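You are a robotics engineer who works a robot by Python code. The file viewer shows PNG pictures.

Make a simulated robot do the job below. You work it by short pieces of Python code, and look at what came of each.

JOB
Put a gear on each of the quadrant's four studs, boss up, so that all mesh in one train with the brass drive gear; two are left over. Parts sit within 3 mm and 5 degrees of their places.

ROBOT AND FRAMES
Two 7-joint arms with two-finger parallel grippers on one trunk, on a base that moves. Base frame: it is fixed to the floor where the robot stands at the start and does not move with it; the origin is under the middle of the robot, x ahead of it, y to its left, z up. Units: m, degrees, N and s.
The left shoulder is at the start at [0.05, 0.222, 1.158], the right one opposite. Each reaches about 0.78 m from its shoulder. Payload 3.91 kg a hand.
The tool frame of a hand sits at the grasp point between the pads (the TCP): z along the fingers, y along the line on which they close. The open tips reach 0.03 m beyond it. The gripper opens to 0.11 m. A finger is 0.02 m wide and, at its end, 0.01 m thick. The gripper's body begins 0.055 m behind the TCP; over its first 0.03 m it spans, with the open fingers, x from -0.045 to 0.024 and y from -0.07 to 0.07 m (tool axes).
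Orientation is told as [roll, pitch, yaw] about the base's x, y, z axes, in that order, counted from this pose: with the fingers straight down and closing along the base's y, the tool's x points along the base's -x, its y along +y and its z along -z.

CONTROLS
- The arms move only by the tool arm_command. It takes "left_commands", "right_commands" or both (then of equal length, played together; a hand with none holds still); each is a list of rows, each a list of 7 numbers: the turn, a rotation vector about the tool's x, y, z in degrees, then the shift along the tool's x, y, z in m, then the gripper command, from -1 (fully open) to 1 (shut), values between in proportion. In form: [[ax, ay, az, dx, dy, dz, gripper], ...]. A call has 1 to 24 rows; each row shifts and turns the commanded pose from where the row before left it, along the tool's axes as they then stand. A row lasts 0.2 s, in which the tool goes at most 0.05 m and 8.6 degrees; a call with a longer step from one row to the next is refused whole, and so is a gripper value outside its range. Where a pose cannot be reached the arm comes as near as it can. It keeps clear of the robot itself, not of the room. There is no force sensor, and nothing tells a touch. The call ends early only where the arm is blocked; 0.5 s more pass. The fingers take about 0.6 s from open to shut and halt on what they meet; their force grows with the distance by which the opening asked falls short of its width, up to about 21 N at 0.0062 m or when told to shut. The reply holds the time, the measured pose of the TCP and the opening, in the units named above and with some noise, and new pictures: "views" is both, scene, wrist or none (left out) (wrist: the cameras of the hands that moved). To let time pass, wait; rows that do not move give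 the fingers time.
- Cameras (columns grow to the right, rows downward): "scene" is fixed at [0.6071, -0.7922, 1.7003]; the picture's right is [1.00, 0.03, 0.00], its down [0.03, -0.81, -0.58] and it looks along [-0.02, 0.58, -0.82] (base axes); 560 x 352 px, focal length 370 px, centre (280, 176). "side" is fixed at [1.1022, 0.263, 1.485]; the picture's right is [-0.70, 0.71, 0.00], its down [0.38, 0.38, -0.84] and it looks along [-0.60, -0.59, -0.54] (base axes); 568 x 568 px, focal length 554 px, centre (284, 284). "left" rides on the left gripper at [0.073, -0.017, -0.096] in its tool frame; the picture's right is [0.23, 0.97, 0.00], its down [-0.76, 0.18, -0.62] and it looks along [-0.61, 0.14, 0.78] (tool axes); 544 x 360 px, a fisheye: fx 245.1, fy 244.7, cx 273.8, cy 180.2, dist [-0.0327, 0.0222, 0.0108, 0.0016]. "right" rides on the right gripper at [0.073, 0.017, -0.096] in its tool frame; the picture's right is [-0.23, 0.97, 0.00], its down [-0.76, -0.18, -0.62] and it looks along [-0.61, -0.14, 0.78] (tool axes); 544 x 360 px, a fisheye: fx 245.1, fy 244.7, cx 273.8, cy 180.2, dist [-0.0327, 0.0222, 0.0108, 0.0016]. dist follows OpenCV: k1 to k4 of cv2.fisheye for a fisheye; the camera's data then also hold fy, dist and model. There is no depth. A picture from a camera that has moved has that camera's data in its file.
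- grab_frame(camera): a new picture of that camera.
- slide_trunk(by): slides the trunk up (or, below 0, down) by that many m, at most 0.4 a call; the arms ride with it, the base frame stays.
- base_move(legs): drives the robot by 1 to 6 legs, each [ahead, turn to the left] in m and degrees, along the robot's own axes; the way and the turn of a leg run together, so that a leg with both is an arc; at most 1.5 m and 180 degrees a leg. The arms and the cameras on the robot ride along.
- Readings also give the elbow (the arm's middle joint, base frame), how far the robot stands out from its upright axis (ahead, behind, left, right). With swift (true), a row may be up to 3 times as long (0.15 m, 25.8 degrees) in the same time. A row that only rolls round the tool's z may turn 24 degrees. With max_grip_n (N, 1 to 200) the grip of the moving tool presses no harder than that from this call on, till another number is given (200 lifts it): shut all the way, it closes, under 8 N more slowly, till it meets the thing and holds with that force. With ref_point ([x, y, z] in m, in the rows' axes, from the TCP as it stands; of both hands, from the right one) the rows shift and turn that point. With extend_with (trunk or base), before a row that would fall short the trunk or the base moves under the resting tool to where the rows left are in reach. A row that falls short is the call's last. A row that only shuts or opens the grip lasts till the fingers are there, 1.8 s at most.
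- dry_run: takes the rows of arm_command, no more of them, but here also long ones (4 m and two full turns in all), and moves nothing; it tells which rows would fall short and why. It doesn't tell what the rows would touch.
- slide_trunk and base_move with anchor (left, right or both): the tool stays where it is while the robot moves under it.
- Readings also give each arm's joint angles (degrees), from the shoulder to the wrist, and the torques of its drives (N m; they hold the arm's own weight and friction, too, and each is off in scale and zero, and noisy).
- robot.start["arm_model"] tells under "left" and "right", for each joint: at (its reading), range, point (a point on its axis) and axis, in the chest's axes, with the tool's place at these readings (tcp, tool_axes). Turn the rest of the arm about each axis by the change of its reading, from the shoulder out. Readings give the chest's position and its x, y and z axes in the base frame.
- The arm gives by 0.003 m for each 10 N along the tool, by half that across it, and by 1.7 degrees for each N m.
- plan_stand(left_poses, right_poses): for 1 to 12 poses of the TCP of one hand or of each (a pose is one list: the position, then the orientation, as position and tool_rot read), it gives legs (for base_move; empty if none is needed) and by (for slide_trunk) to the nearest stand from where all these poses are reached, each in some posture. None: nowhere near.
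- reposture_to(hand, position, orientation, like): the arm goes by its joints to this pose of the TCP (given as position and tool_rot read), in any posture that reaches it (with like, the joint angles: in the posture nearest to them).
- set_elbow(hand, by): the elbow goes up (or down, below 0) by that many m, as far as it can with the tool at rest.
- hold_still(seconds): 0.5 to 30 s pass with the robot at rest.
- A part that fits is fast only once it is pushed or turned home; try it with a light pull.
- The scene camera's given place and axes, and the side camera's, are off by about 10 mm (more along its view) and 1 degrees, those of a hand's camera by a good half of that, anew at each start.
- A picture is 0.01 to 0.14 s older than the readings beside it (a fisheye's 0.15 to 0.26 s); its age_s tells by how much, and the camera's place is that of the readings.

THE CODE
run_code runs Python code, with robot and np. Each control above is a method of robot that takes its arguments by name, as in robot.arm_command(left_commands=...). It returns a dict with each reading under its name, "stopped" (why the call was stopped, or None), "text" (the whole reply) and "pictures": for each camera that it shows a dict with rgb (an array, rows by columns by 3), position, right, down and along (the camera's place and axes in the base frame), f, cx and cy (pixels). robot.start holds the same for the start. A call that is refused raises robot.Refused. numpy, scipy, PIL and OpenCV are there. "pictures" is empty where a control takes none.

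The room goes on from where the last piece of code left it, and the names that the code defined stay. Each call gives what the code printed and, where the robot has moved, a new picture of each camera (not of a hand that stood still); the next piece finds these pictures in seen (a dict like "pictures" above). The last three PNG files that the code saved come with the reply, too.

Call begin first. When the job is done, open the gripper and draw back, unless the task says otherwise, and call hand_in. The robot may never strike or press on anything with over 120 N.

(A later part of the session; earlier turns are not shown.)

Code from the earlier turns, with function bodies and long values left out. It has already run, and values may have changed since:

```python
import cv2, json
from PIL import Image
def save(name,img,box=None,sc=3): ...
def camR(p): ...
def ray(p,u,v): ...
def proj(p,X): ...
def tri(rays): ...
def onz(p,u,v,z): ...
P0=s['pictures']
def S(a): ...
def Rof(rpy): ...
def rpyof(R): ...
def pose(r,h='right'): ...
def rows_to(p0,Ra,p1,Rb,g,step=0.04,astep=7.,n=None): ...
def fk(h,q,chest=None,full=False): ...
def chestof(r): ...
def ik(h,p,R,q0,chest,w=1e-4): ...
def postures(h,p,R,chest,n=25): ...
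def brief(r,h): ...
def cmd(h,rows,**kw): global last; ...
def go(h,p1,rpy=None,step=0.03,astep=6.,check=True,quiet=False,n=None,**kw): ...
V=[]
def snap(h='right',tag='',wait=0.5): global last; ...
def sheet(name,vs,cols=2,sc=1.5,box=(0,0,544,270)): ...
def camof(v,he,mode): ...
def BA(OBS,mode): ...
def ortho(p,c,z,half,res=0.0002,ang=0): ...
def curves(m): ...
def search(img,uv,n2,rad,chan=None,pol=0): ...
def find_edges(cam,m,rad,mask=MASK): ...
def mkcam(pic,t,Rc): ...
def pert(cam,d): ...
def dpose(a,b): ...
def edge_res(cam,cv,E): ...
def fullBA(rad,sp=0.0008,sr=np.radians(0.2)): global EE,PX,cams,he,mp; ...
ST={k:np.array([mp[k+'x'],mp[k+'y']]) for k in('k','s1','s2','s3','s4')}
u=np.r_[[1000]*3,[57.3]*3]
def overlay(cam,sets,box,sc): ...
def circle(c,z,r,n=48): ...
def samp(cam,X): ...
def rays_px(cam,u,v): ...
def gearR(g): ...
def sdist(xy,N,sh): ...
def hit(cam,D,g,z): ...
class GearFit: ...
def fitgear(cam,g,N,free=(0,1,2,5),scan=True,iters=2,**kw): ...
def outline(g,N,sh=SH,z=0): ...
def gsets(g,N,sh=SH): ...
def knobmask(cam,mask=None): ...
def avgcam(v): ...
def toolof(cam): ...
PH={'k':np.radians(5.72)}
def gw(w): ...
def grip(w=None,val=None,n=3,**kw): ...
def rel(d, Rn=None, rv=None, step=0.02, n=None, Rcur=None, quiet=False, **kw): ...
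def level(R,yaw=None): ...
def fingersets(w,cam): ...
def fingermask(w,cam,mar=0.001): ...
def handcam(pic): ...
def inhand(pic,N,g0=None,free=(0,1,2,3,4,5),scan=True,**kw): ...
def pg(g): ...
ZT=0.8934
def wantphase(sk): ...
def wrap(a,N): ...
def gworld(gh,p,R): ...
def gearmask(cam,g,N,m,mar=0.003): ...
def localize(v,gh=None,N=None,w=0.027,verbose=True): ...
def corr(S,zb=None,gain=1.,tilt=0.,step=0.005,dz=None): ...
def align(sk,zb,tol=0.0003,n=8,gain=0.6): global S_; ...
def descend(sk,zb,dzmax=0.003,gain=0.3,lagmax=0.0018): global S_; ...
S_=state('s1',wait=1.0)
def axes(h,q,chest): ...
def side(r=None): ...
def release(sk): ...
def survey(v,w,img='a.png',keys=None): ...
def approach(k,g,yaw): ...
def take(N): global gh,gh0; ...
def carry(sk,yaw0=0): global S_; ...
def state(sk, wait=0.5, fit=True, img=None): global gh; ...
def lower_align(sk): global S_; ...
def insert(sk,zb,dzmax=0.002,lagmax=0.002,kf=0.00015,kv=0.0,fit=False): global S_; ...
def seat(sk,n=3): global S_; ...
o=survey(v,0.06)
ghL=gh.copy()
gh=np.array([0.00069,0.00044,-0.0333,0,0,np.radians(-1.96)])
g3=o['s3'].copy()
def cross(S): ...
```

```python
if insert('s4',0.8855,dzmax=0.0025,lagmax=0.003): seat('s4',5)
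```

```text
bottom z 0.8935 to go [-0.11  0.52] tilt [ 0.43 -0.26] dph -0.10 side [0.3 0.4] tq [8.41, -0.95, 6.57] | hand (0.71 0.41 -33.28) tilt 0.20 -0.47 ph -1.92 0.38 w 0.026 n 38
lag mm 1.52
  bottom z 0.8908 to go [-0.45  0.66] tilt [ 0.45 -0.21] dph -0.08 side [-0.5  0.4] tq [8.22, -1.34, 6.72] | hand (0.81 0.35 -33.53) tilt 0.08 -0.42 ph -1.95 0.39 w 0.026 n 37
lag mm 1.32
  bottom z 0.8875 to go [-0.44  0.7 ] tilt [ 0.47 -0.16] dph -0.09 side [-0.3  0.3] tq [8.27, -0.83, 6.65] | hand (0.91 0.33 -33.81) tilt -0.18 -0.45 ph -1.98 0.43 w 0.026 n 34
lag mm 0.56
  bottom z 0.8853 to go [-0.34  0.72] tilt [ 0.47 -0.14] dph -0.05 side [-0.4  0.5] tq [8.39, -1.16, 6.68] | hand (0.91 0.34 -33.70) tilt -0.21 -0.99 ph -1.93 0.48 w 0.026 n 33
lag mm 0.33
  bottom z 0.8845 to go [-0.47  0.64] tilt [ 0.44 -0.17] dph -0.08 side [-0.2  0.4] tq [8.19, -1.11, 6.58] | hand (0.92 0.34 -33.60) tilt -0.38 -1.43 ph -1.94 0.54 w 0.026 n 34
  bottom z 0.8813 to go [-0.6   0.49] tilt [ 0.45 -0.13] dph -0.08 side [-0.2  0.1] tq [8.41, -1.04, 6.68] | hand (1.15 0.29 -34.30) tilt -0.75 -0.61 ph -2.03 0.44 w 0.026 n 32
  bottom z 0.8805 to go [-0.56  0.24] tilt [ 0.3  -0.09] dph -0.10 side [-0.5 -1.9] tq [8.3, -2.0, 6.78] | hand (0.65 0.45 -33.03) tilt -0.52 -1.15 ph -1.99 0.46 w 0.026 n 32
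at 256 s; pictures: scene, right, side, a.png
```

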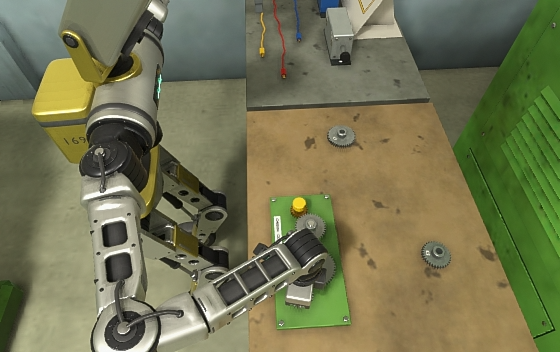

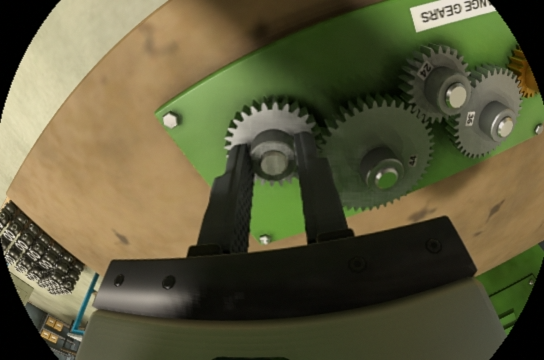

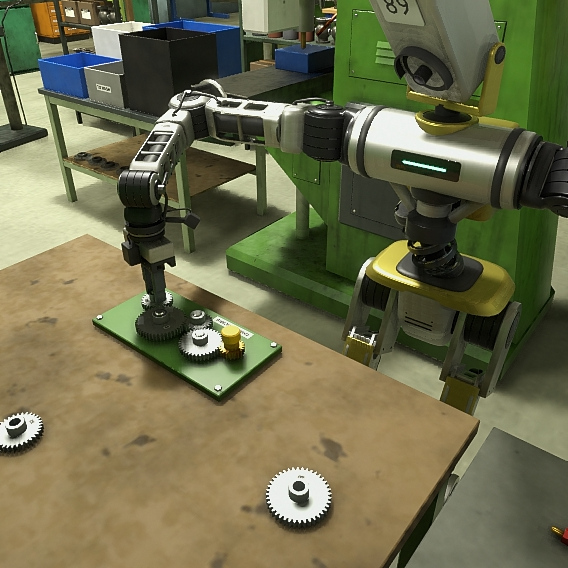

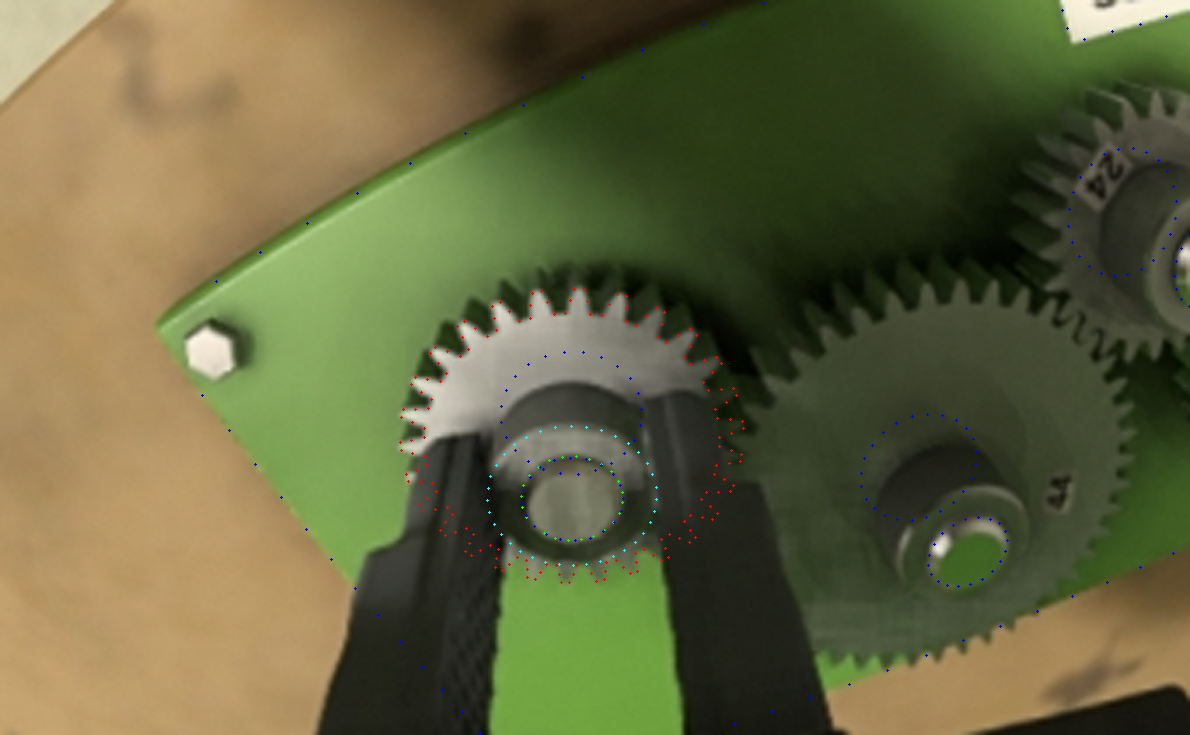

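```python
seat('s4',1)
release('s4');grip(0.11)
go('right',[0.665,-0.46,0.995],[0,0,0],quiet=True);v=snap();o=survey(v,0.11,img=None)
for k in o: PH[k]=o[k][5]
Image.fromarray(np.clip(ortho(v['cam'],(0.648,-0.432),0.8925,(0.15,0.085),0.0002,ang=np.radians(95.5))*1.3,0,255).astype(np.uint8)).save('a.png')
go('right',[0.675,-0.46,1.0],[0,0,-60],quiet=True);v=snap();o=survey(v,0.11,img=None,keys=['s1','s2','s3','s4'])
go('right',[0.62,-0.43,0.99],[0,-25,0],quiet=True);v=snap();save('b.png',v['pic']['rgb'],(90,0,480,200),4)
```

```text
bottom z 0.8802 to go [-0.57  0.2 ] tilt [ 0.3  -0.14] dph -0.14 side [-0.4 -0.9] tq [7.07, -1.17, 5.48] | hand (0.69 0.42 -33.14) tilt -0.59 -0.94 ph -2.03 0.46 w 0.026 n 33
right [0.6334, -0.5328, 0.9234] [0.2, 0.1, -8.2] w 0.0366 q [94.5, 81.9, -103.9, 110.2, -92.5, 80.8, -134.5] chest z 1.1602  
right [0.6312, -0.5315, 0.9755] [0.2, 0.1, -8.2] w 0.0597 q [98.8, 82.7, -98.7, 111.1, -88.8, 89.5, -134.5] chest z 1.1602  
right [0.6312, -0.5315, 0.9755] [0.2, 0.1, -8.2] w 0.1094 q [98.8, 82.7, -98.7, 111.1, -88.8, 89.5, -134.5] chest z 1.1602  
  loc n 79 med 0.09 vs readings [ 0.26 -0.46  0.76  0.07 -0.08  0.04]
k off mm [0. 0. 0.] phase 6.15 res 0.39 
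s1 off mm [ 0.39  0.57 -1.41] phase 9.88 res 0.24 mesh err 0.05
s2 off mm [ 0.26  0.12 -1.06] phase 11.61 res 0.37 mesh err -0.17
s3 off mm [ 0.51 -0.28 -1.24] phase 3.36 res 0.26 mesh err 0.37
s4 off mm [ 0.73 -0.46 -1.43] phase 2.76 res 0.18 mesh err 0.24
  loc n 60 med 0.10 vs readings [-0.27  0.86 -0.67  0.05  0.01 -0.04]
s1 off mm [-0.22  0.33 -1.46] phase 9.80 res 0.25 mesh err 0.21
s2 off mm [-0.09  0.05 -1.02] phase 11.51 res 0.37 mesh err -0.15
s3 off mm [-0.09 -0.3  -0.97] phase 3.35 res 0.30 mesh err 0.27
s4 off mm [0.14 0.34 0.08] phase 2.71 res 0.26 mesh err 0.24
at 270 s; pictures: scene, right, side, a.png, b.png
```

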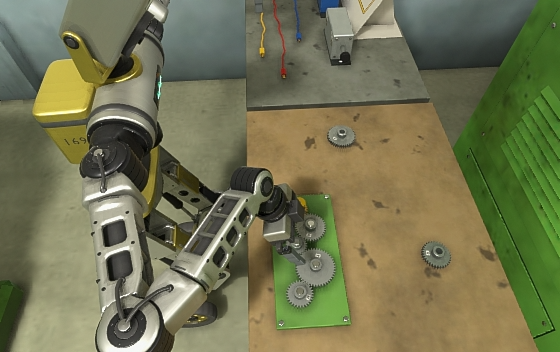

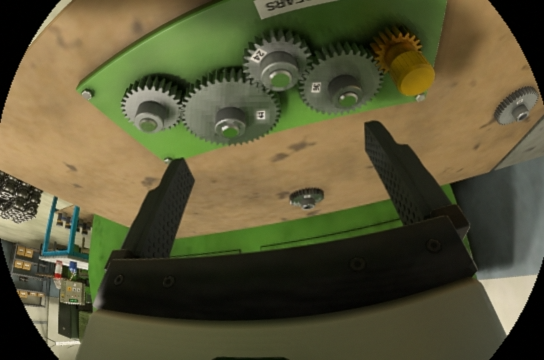

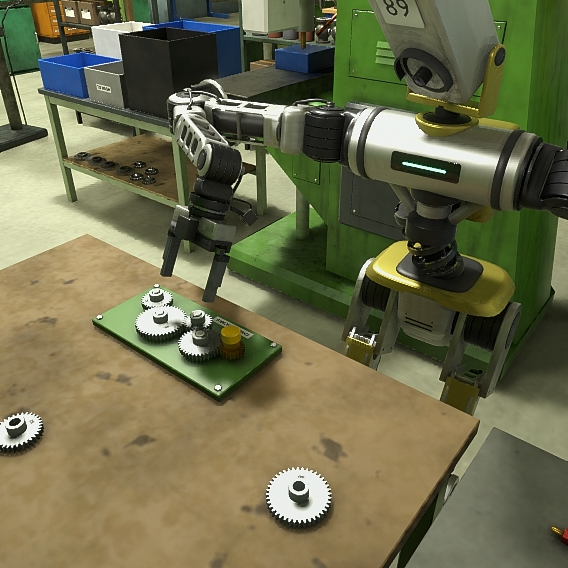

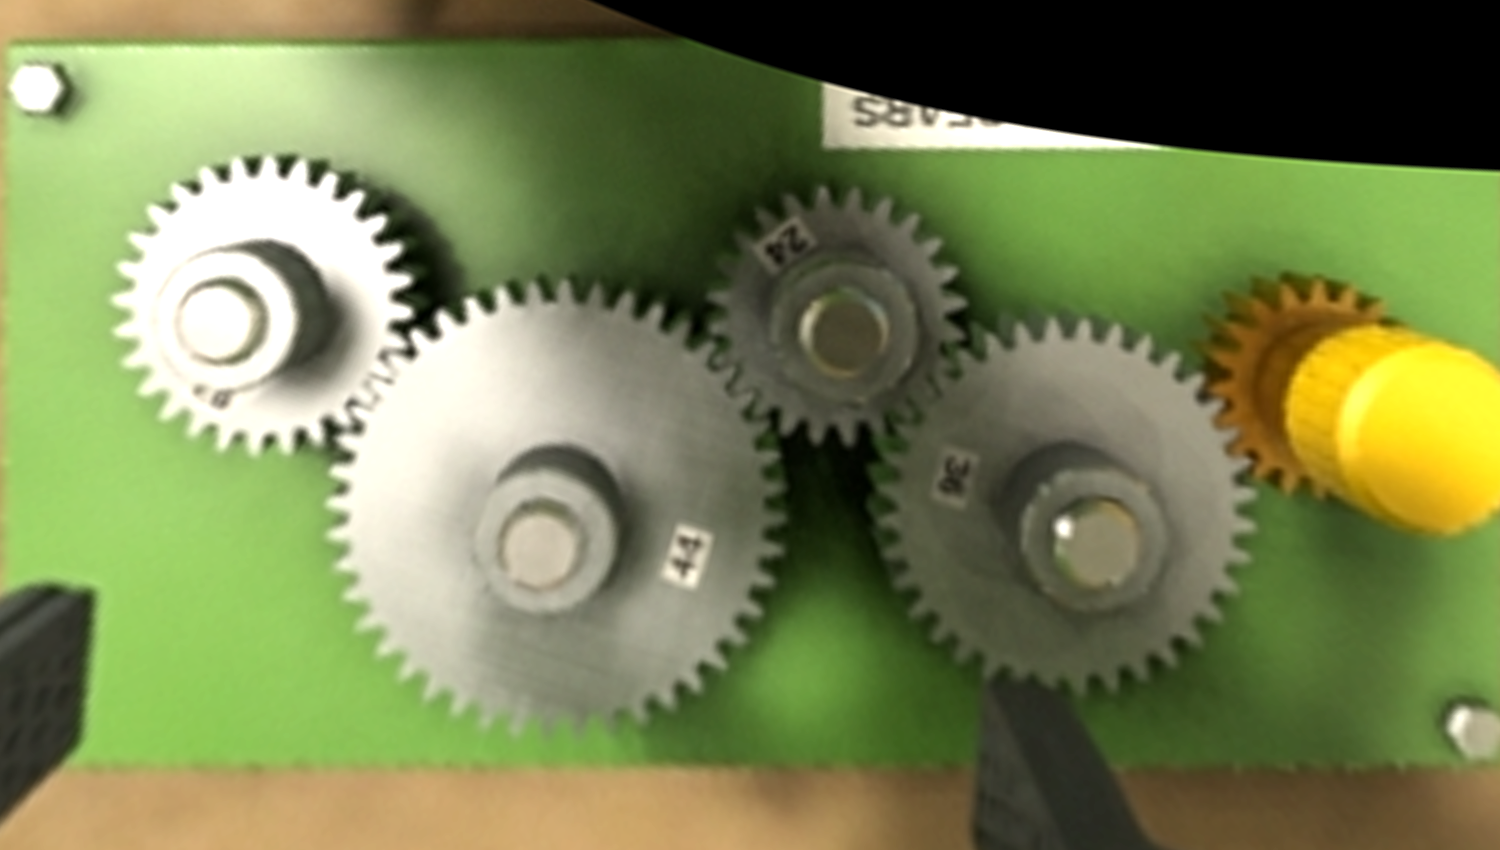

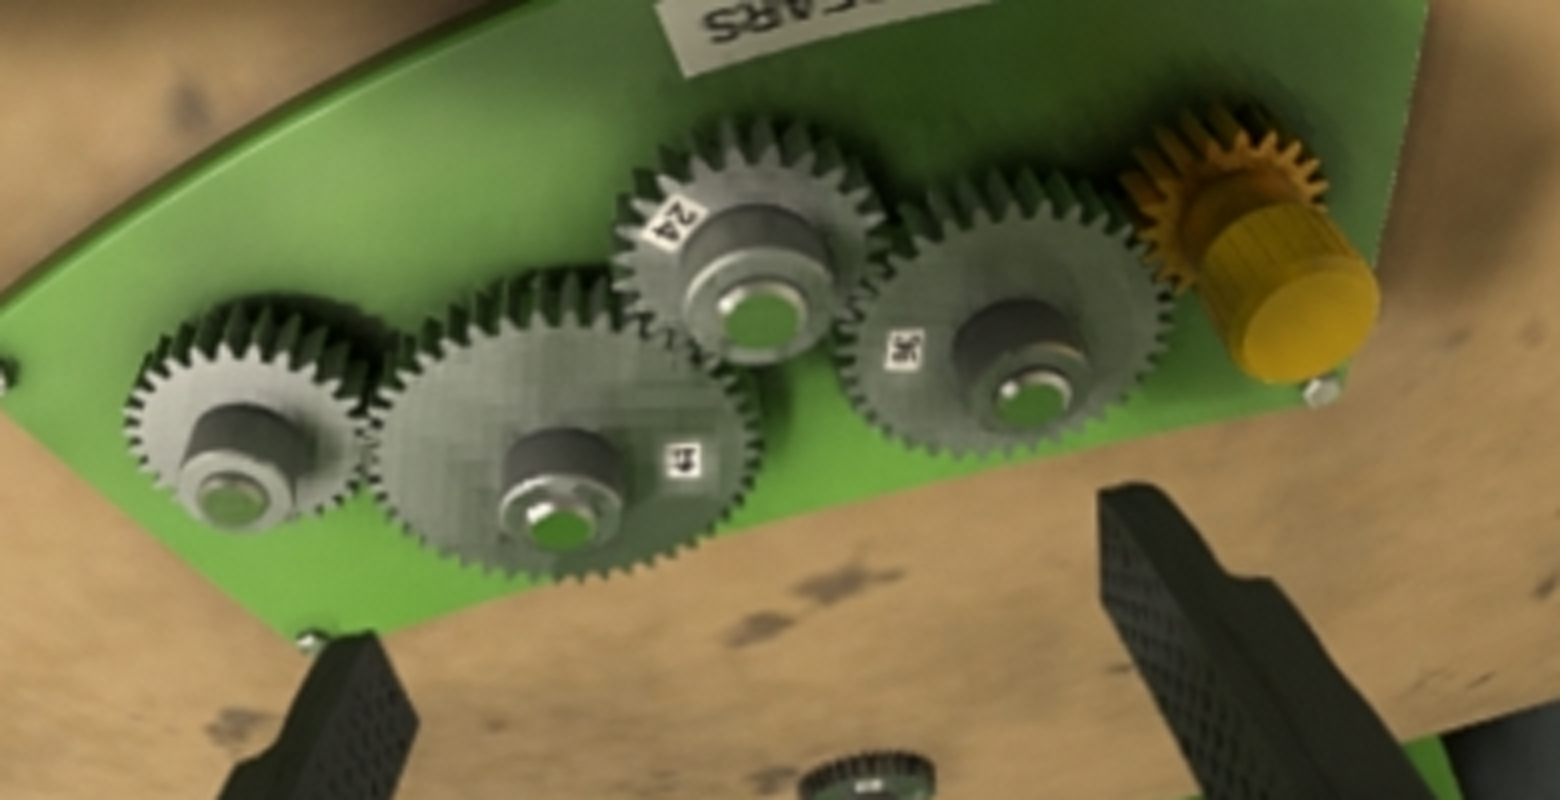

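```python
go('right',[0.58,-0.43,1.10],[0,0,0]);last=robot.hold_still(seconds=1.5);print(last['text'])
a=robot.grab_frame(camera='side')['pictures']['side']['rgb'];b=robot.grab_frame(camera='scene')['pictures']['scene']['rgb']
save('a.png',a,(0,260,440,560),3)
Image.fromarray(cv2.resize(np.hstack([P0['scene']['rgb'][0:350,250:480],b[0:350,250:480]]),None,fx=3,fy=3,interpolation=cv2.INTER_CUBIC)).save('b.png')
```

```text
right [0.5809, -0.43, 1.1009] [-0.4, 0.4, 0.1] w 0.1094 q [115.9, 70.1, -90.6, 120.5, -69.6, 106.1, -118.0] chest z 1.1546  
time: 272.6
left_position: [0.4994, 0.2185, 1.1623]
left_tool_rot: [-0.1, 0.0, 9.0]
left_grip_width: 0.1099
left_joint angles: [130.4, 72.6, -99.0, 104.4, -69.9, 115.4, -144.5]
left_joint torques: [7.42, -5.38, 5.42, -0.81, -0.01, -0.09, 0.06]
left_elbow: [0.2621, 0.317, 1.2217]
right_position: [0.5811, -0.4299, 1.1005]
right_tool_rot: [-0.3, 0.2, 0.1]
right_grip_width: 0.1094
right_joint angles: [115.9, 70.1, -90.7, 120.6, -69.7, 106.1, -117.9]
right_joint torques: [7.96, -2.99, 5.11, -1.75, 0.05, 0.04, -0.03]
right_elbow: [0.4362, -0.6592, 1.2069]
trunk travel left (down, up): [-0.4, 0.082]
robot x, y, heading: [0.2028, -0.2027, 9.0]
stands out: [0.402, 0.293, 0.563, 0.558]
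chest position: [0.205, -0.1984, 1.1546]
chest axes: [[0.9881, 0.154, 0.0], [-0.154, 0.9881, 0.0], [0.0, 0.0, 1.0]]
at 273 s; pictures: scene, right, side, a.png, b.png
```

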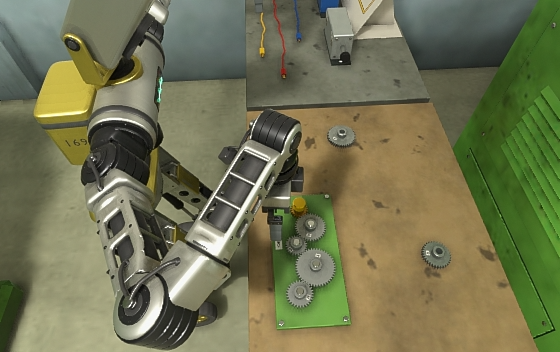

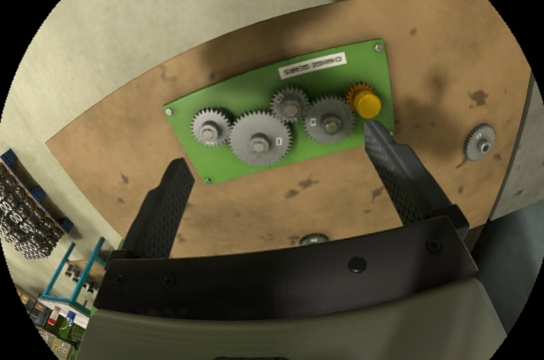

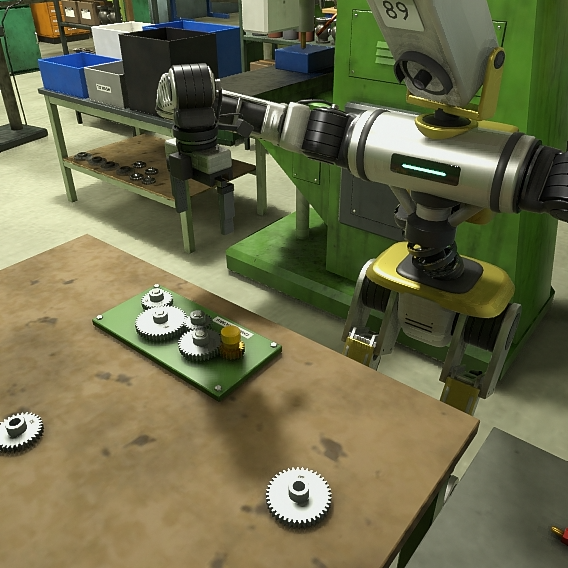

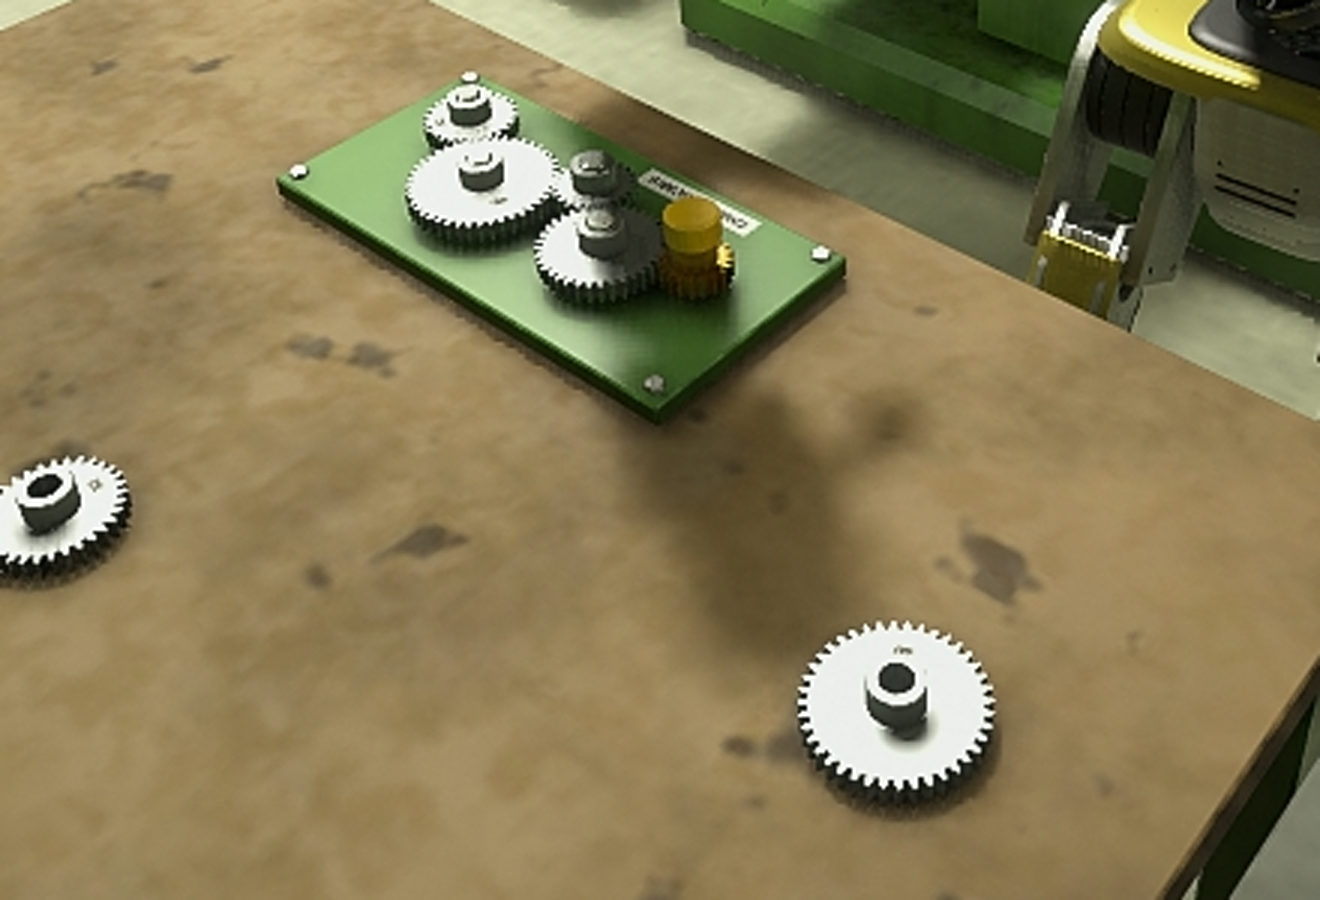

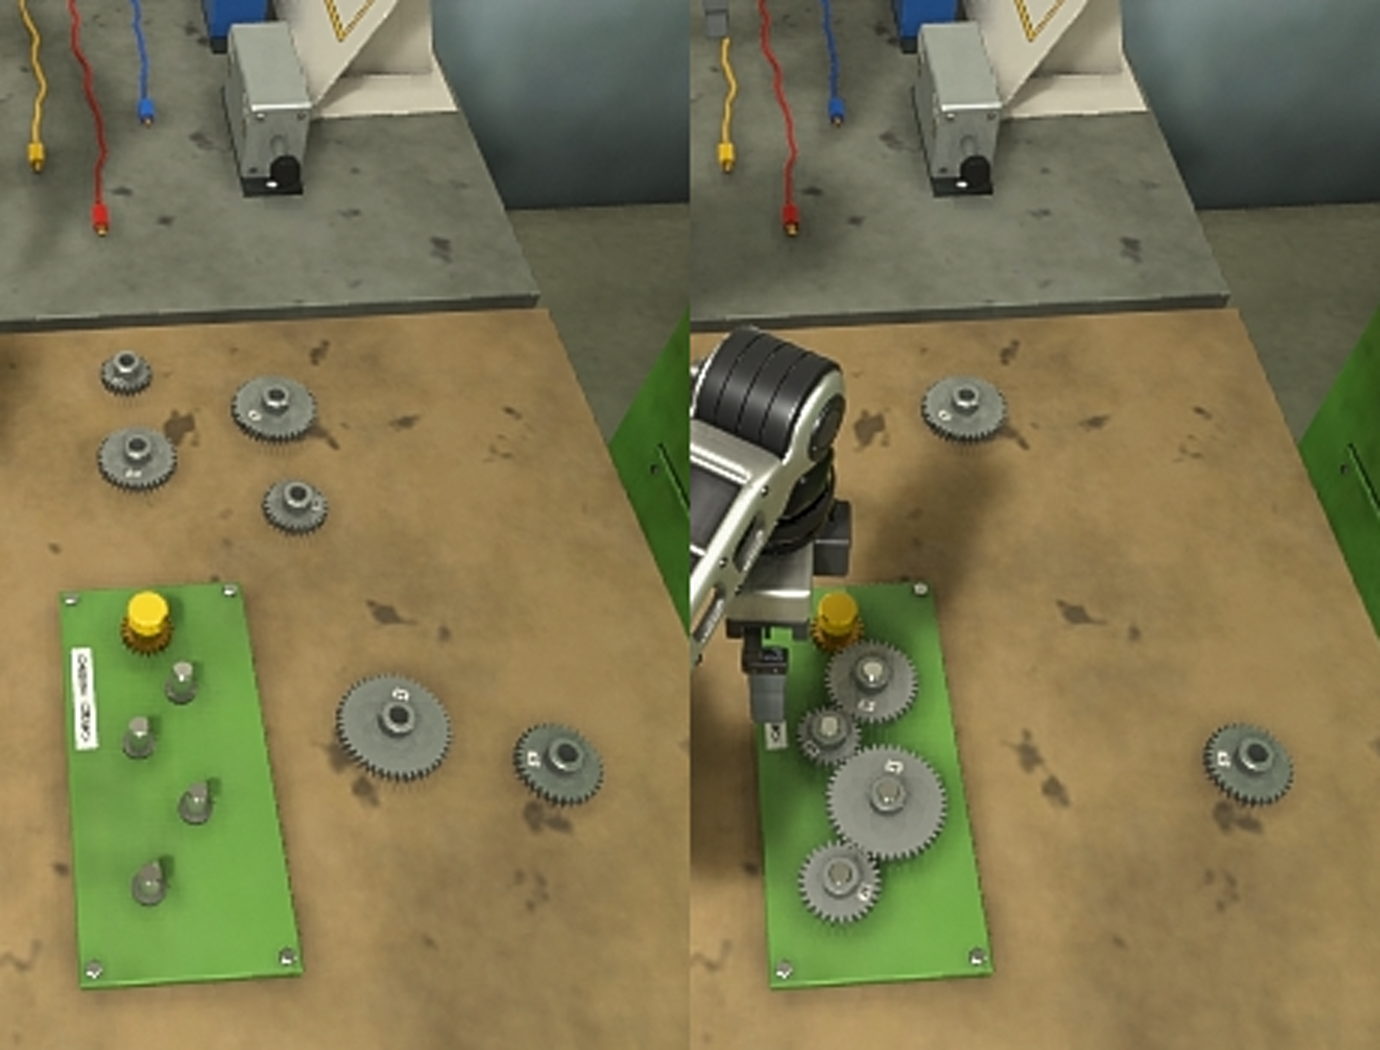

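Request:
hand_in()

```text
Handed in.
```

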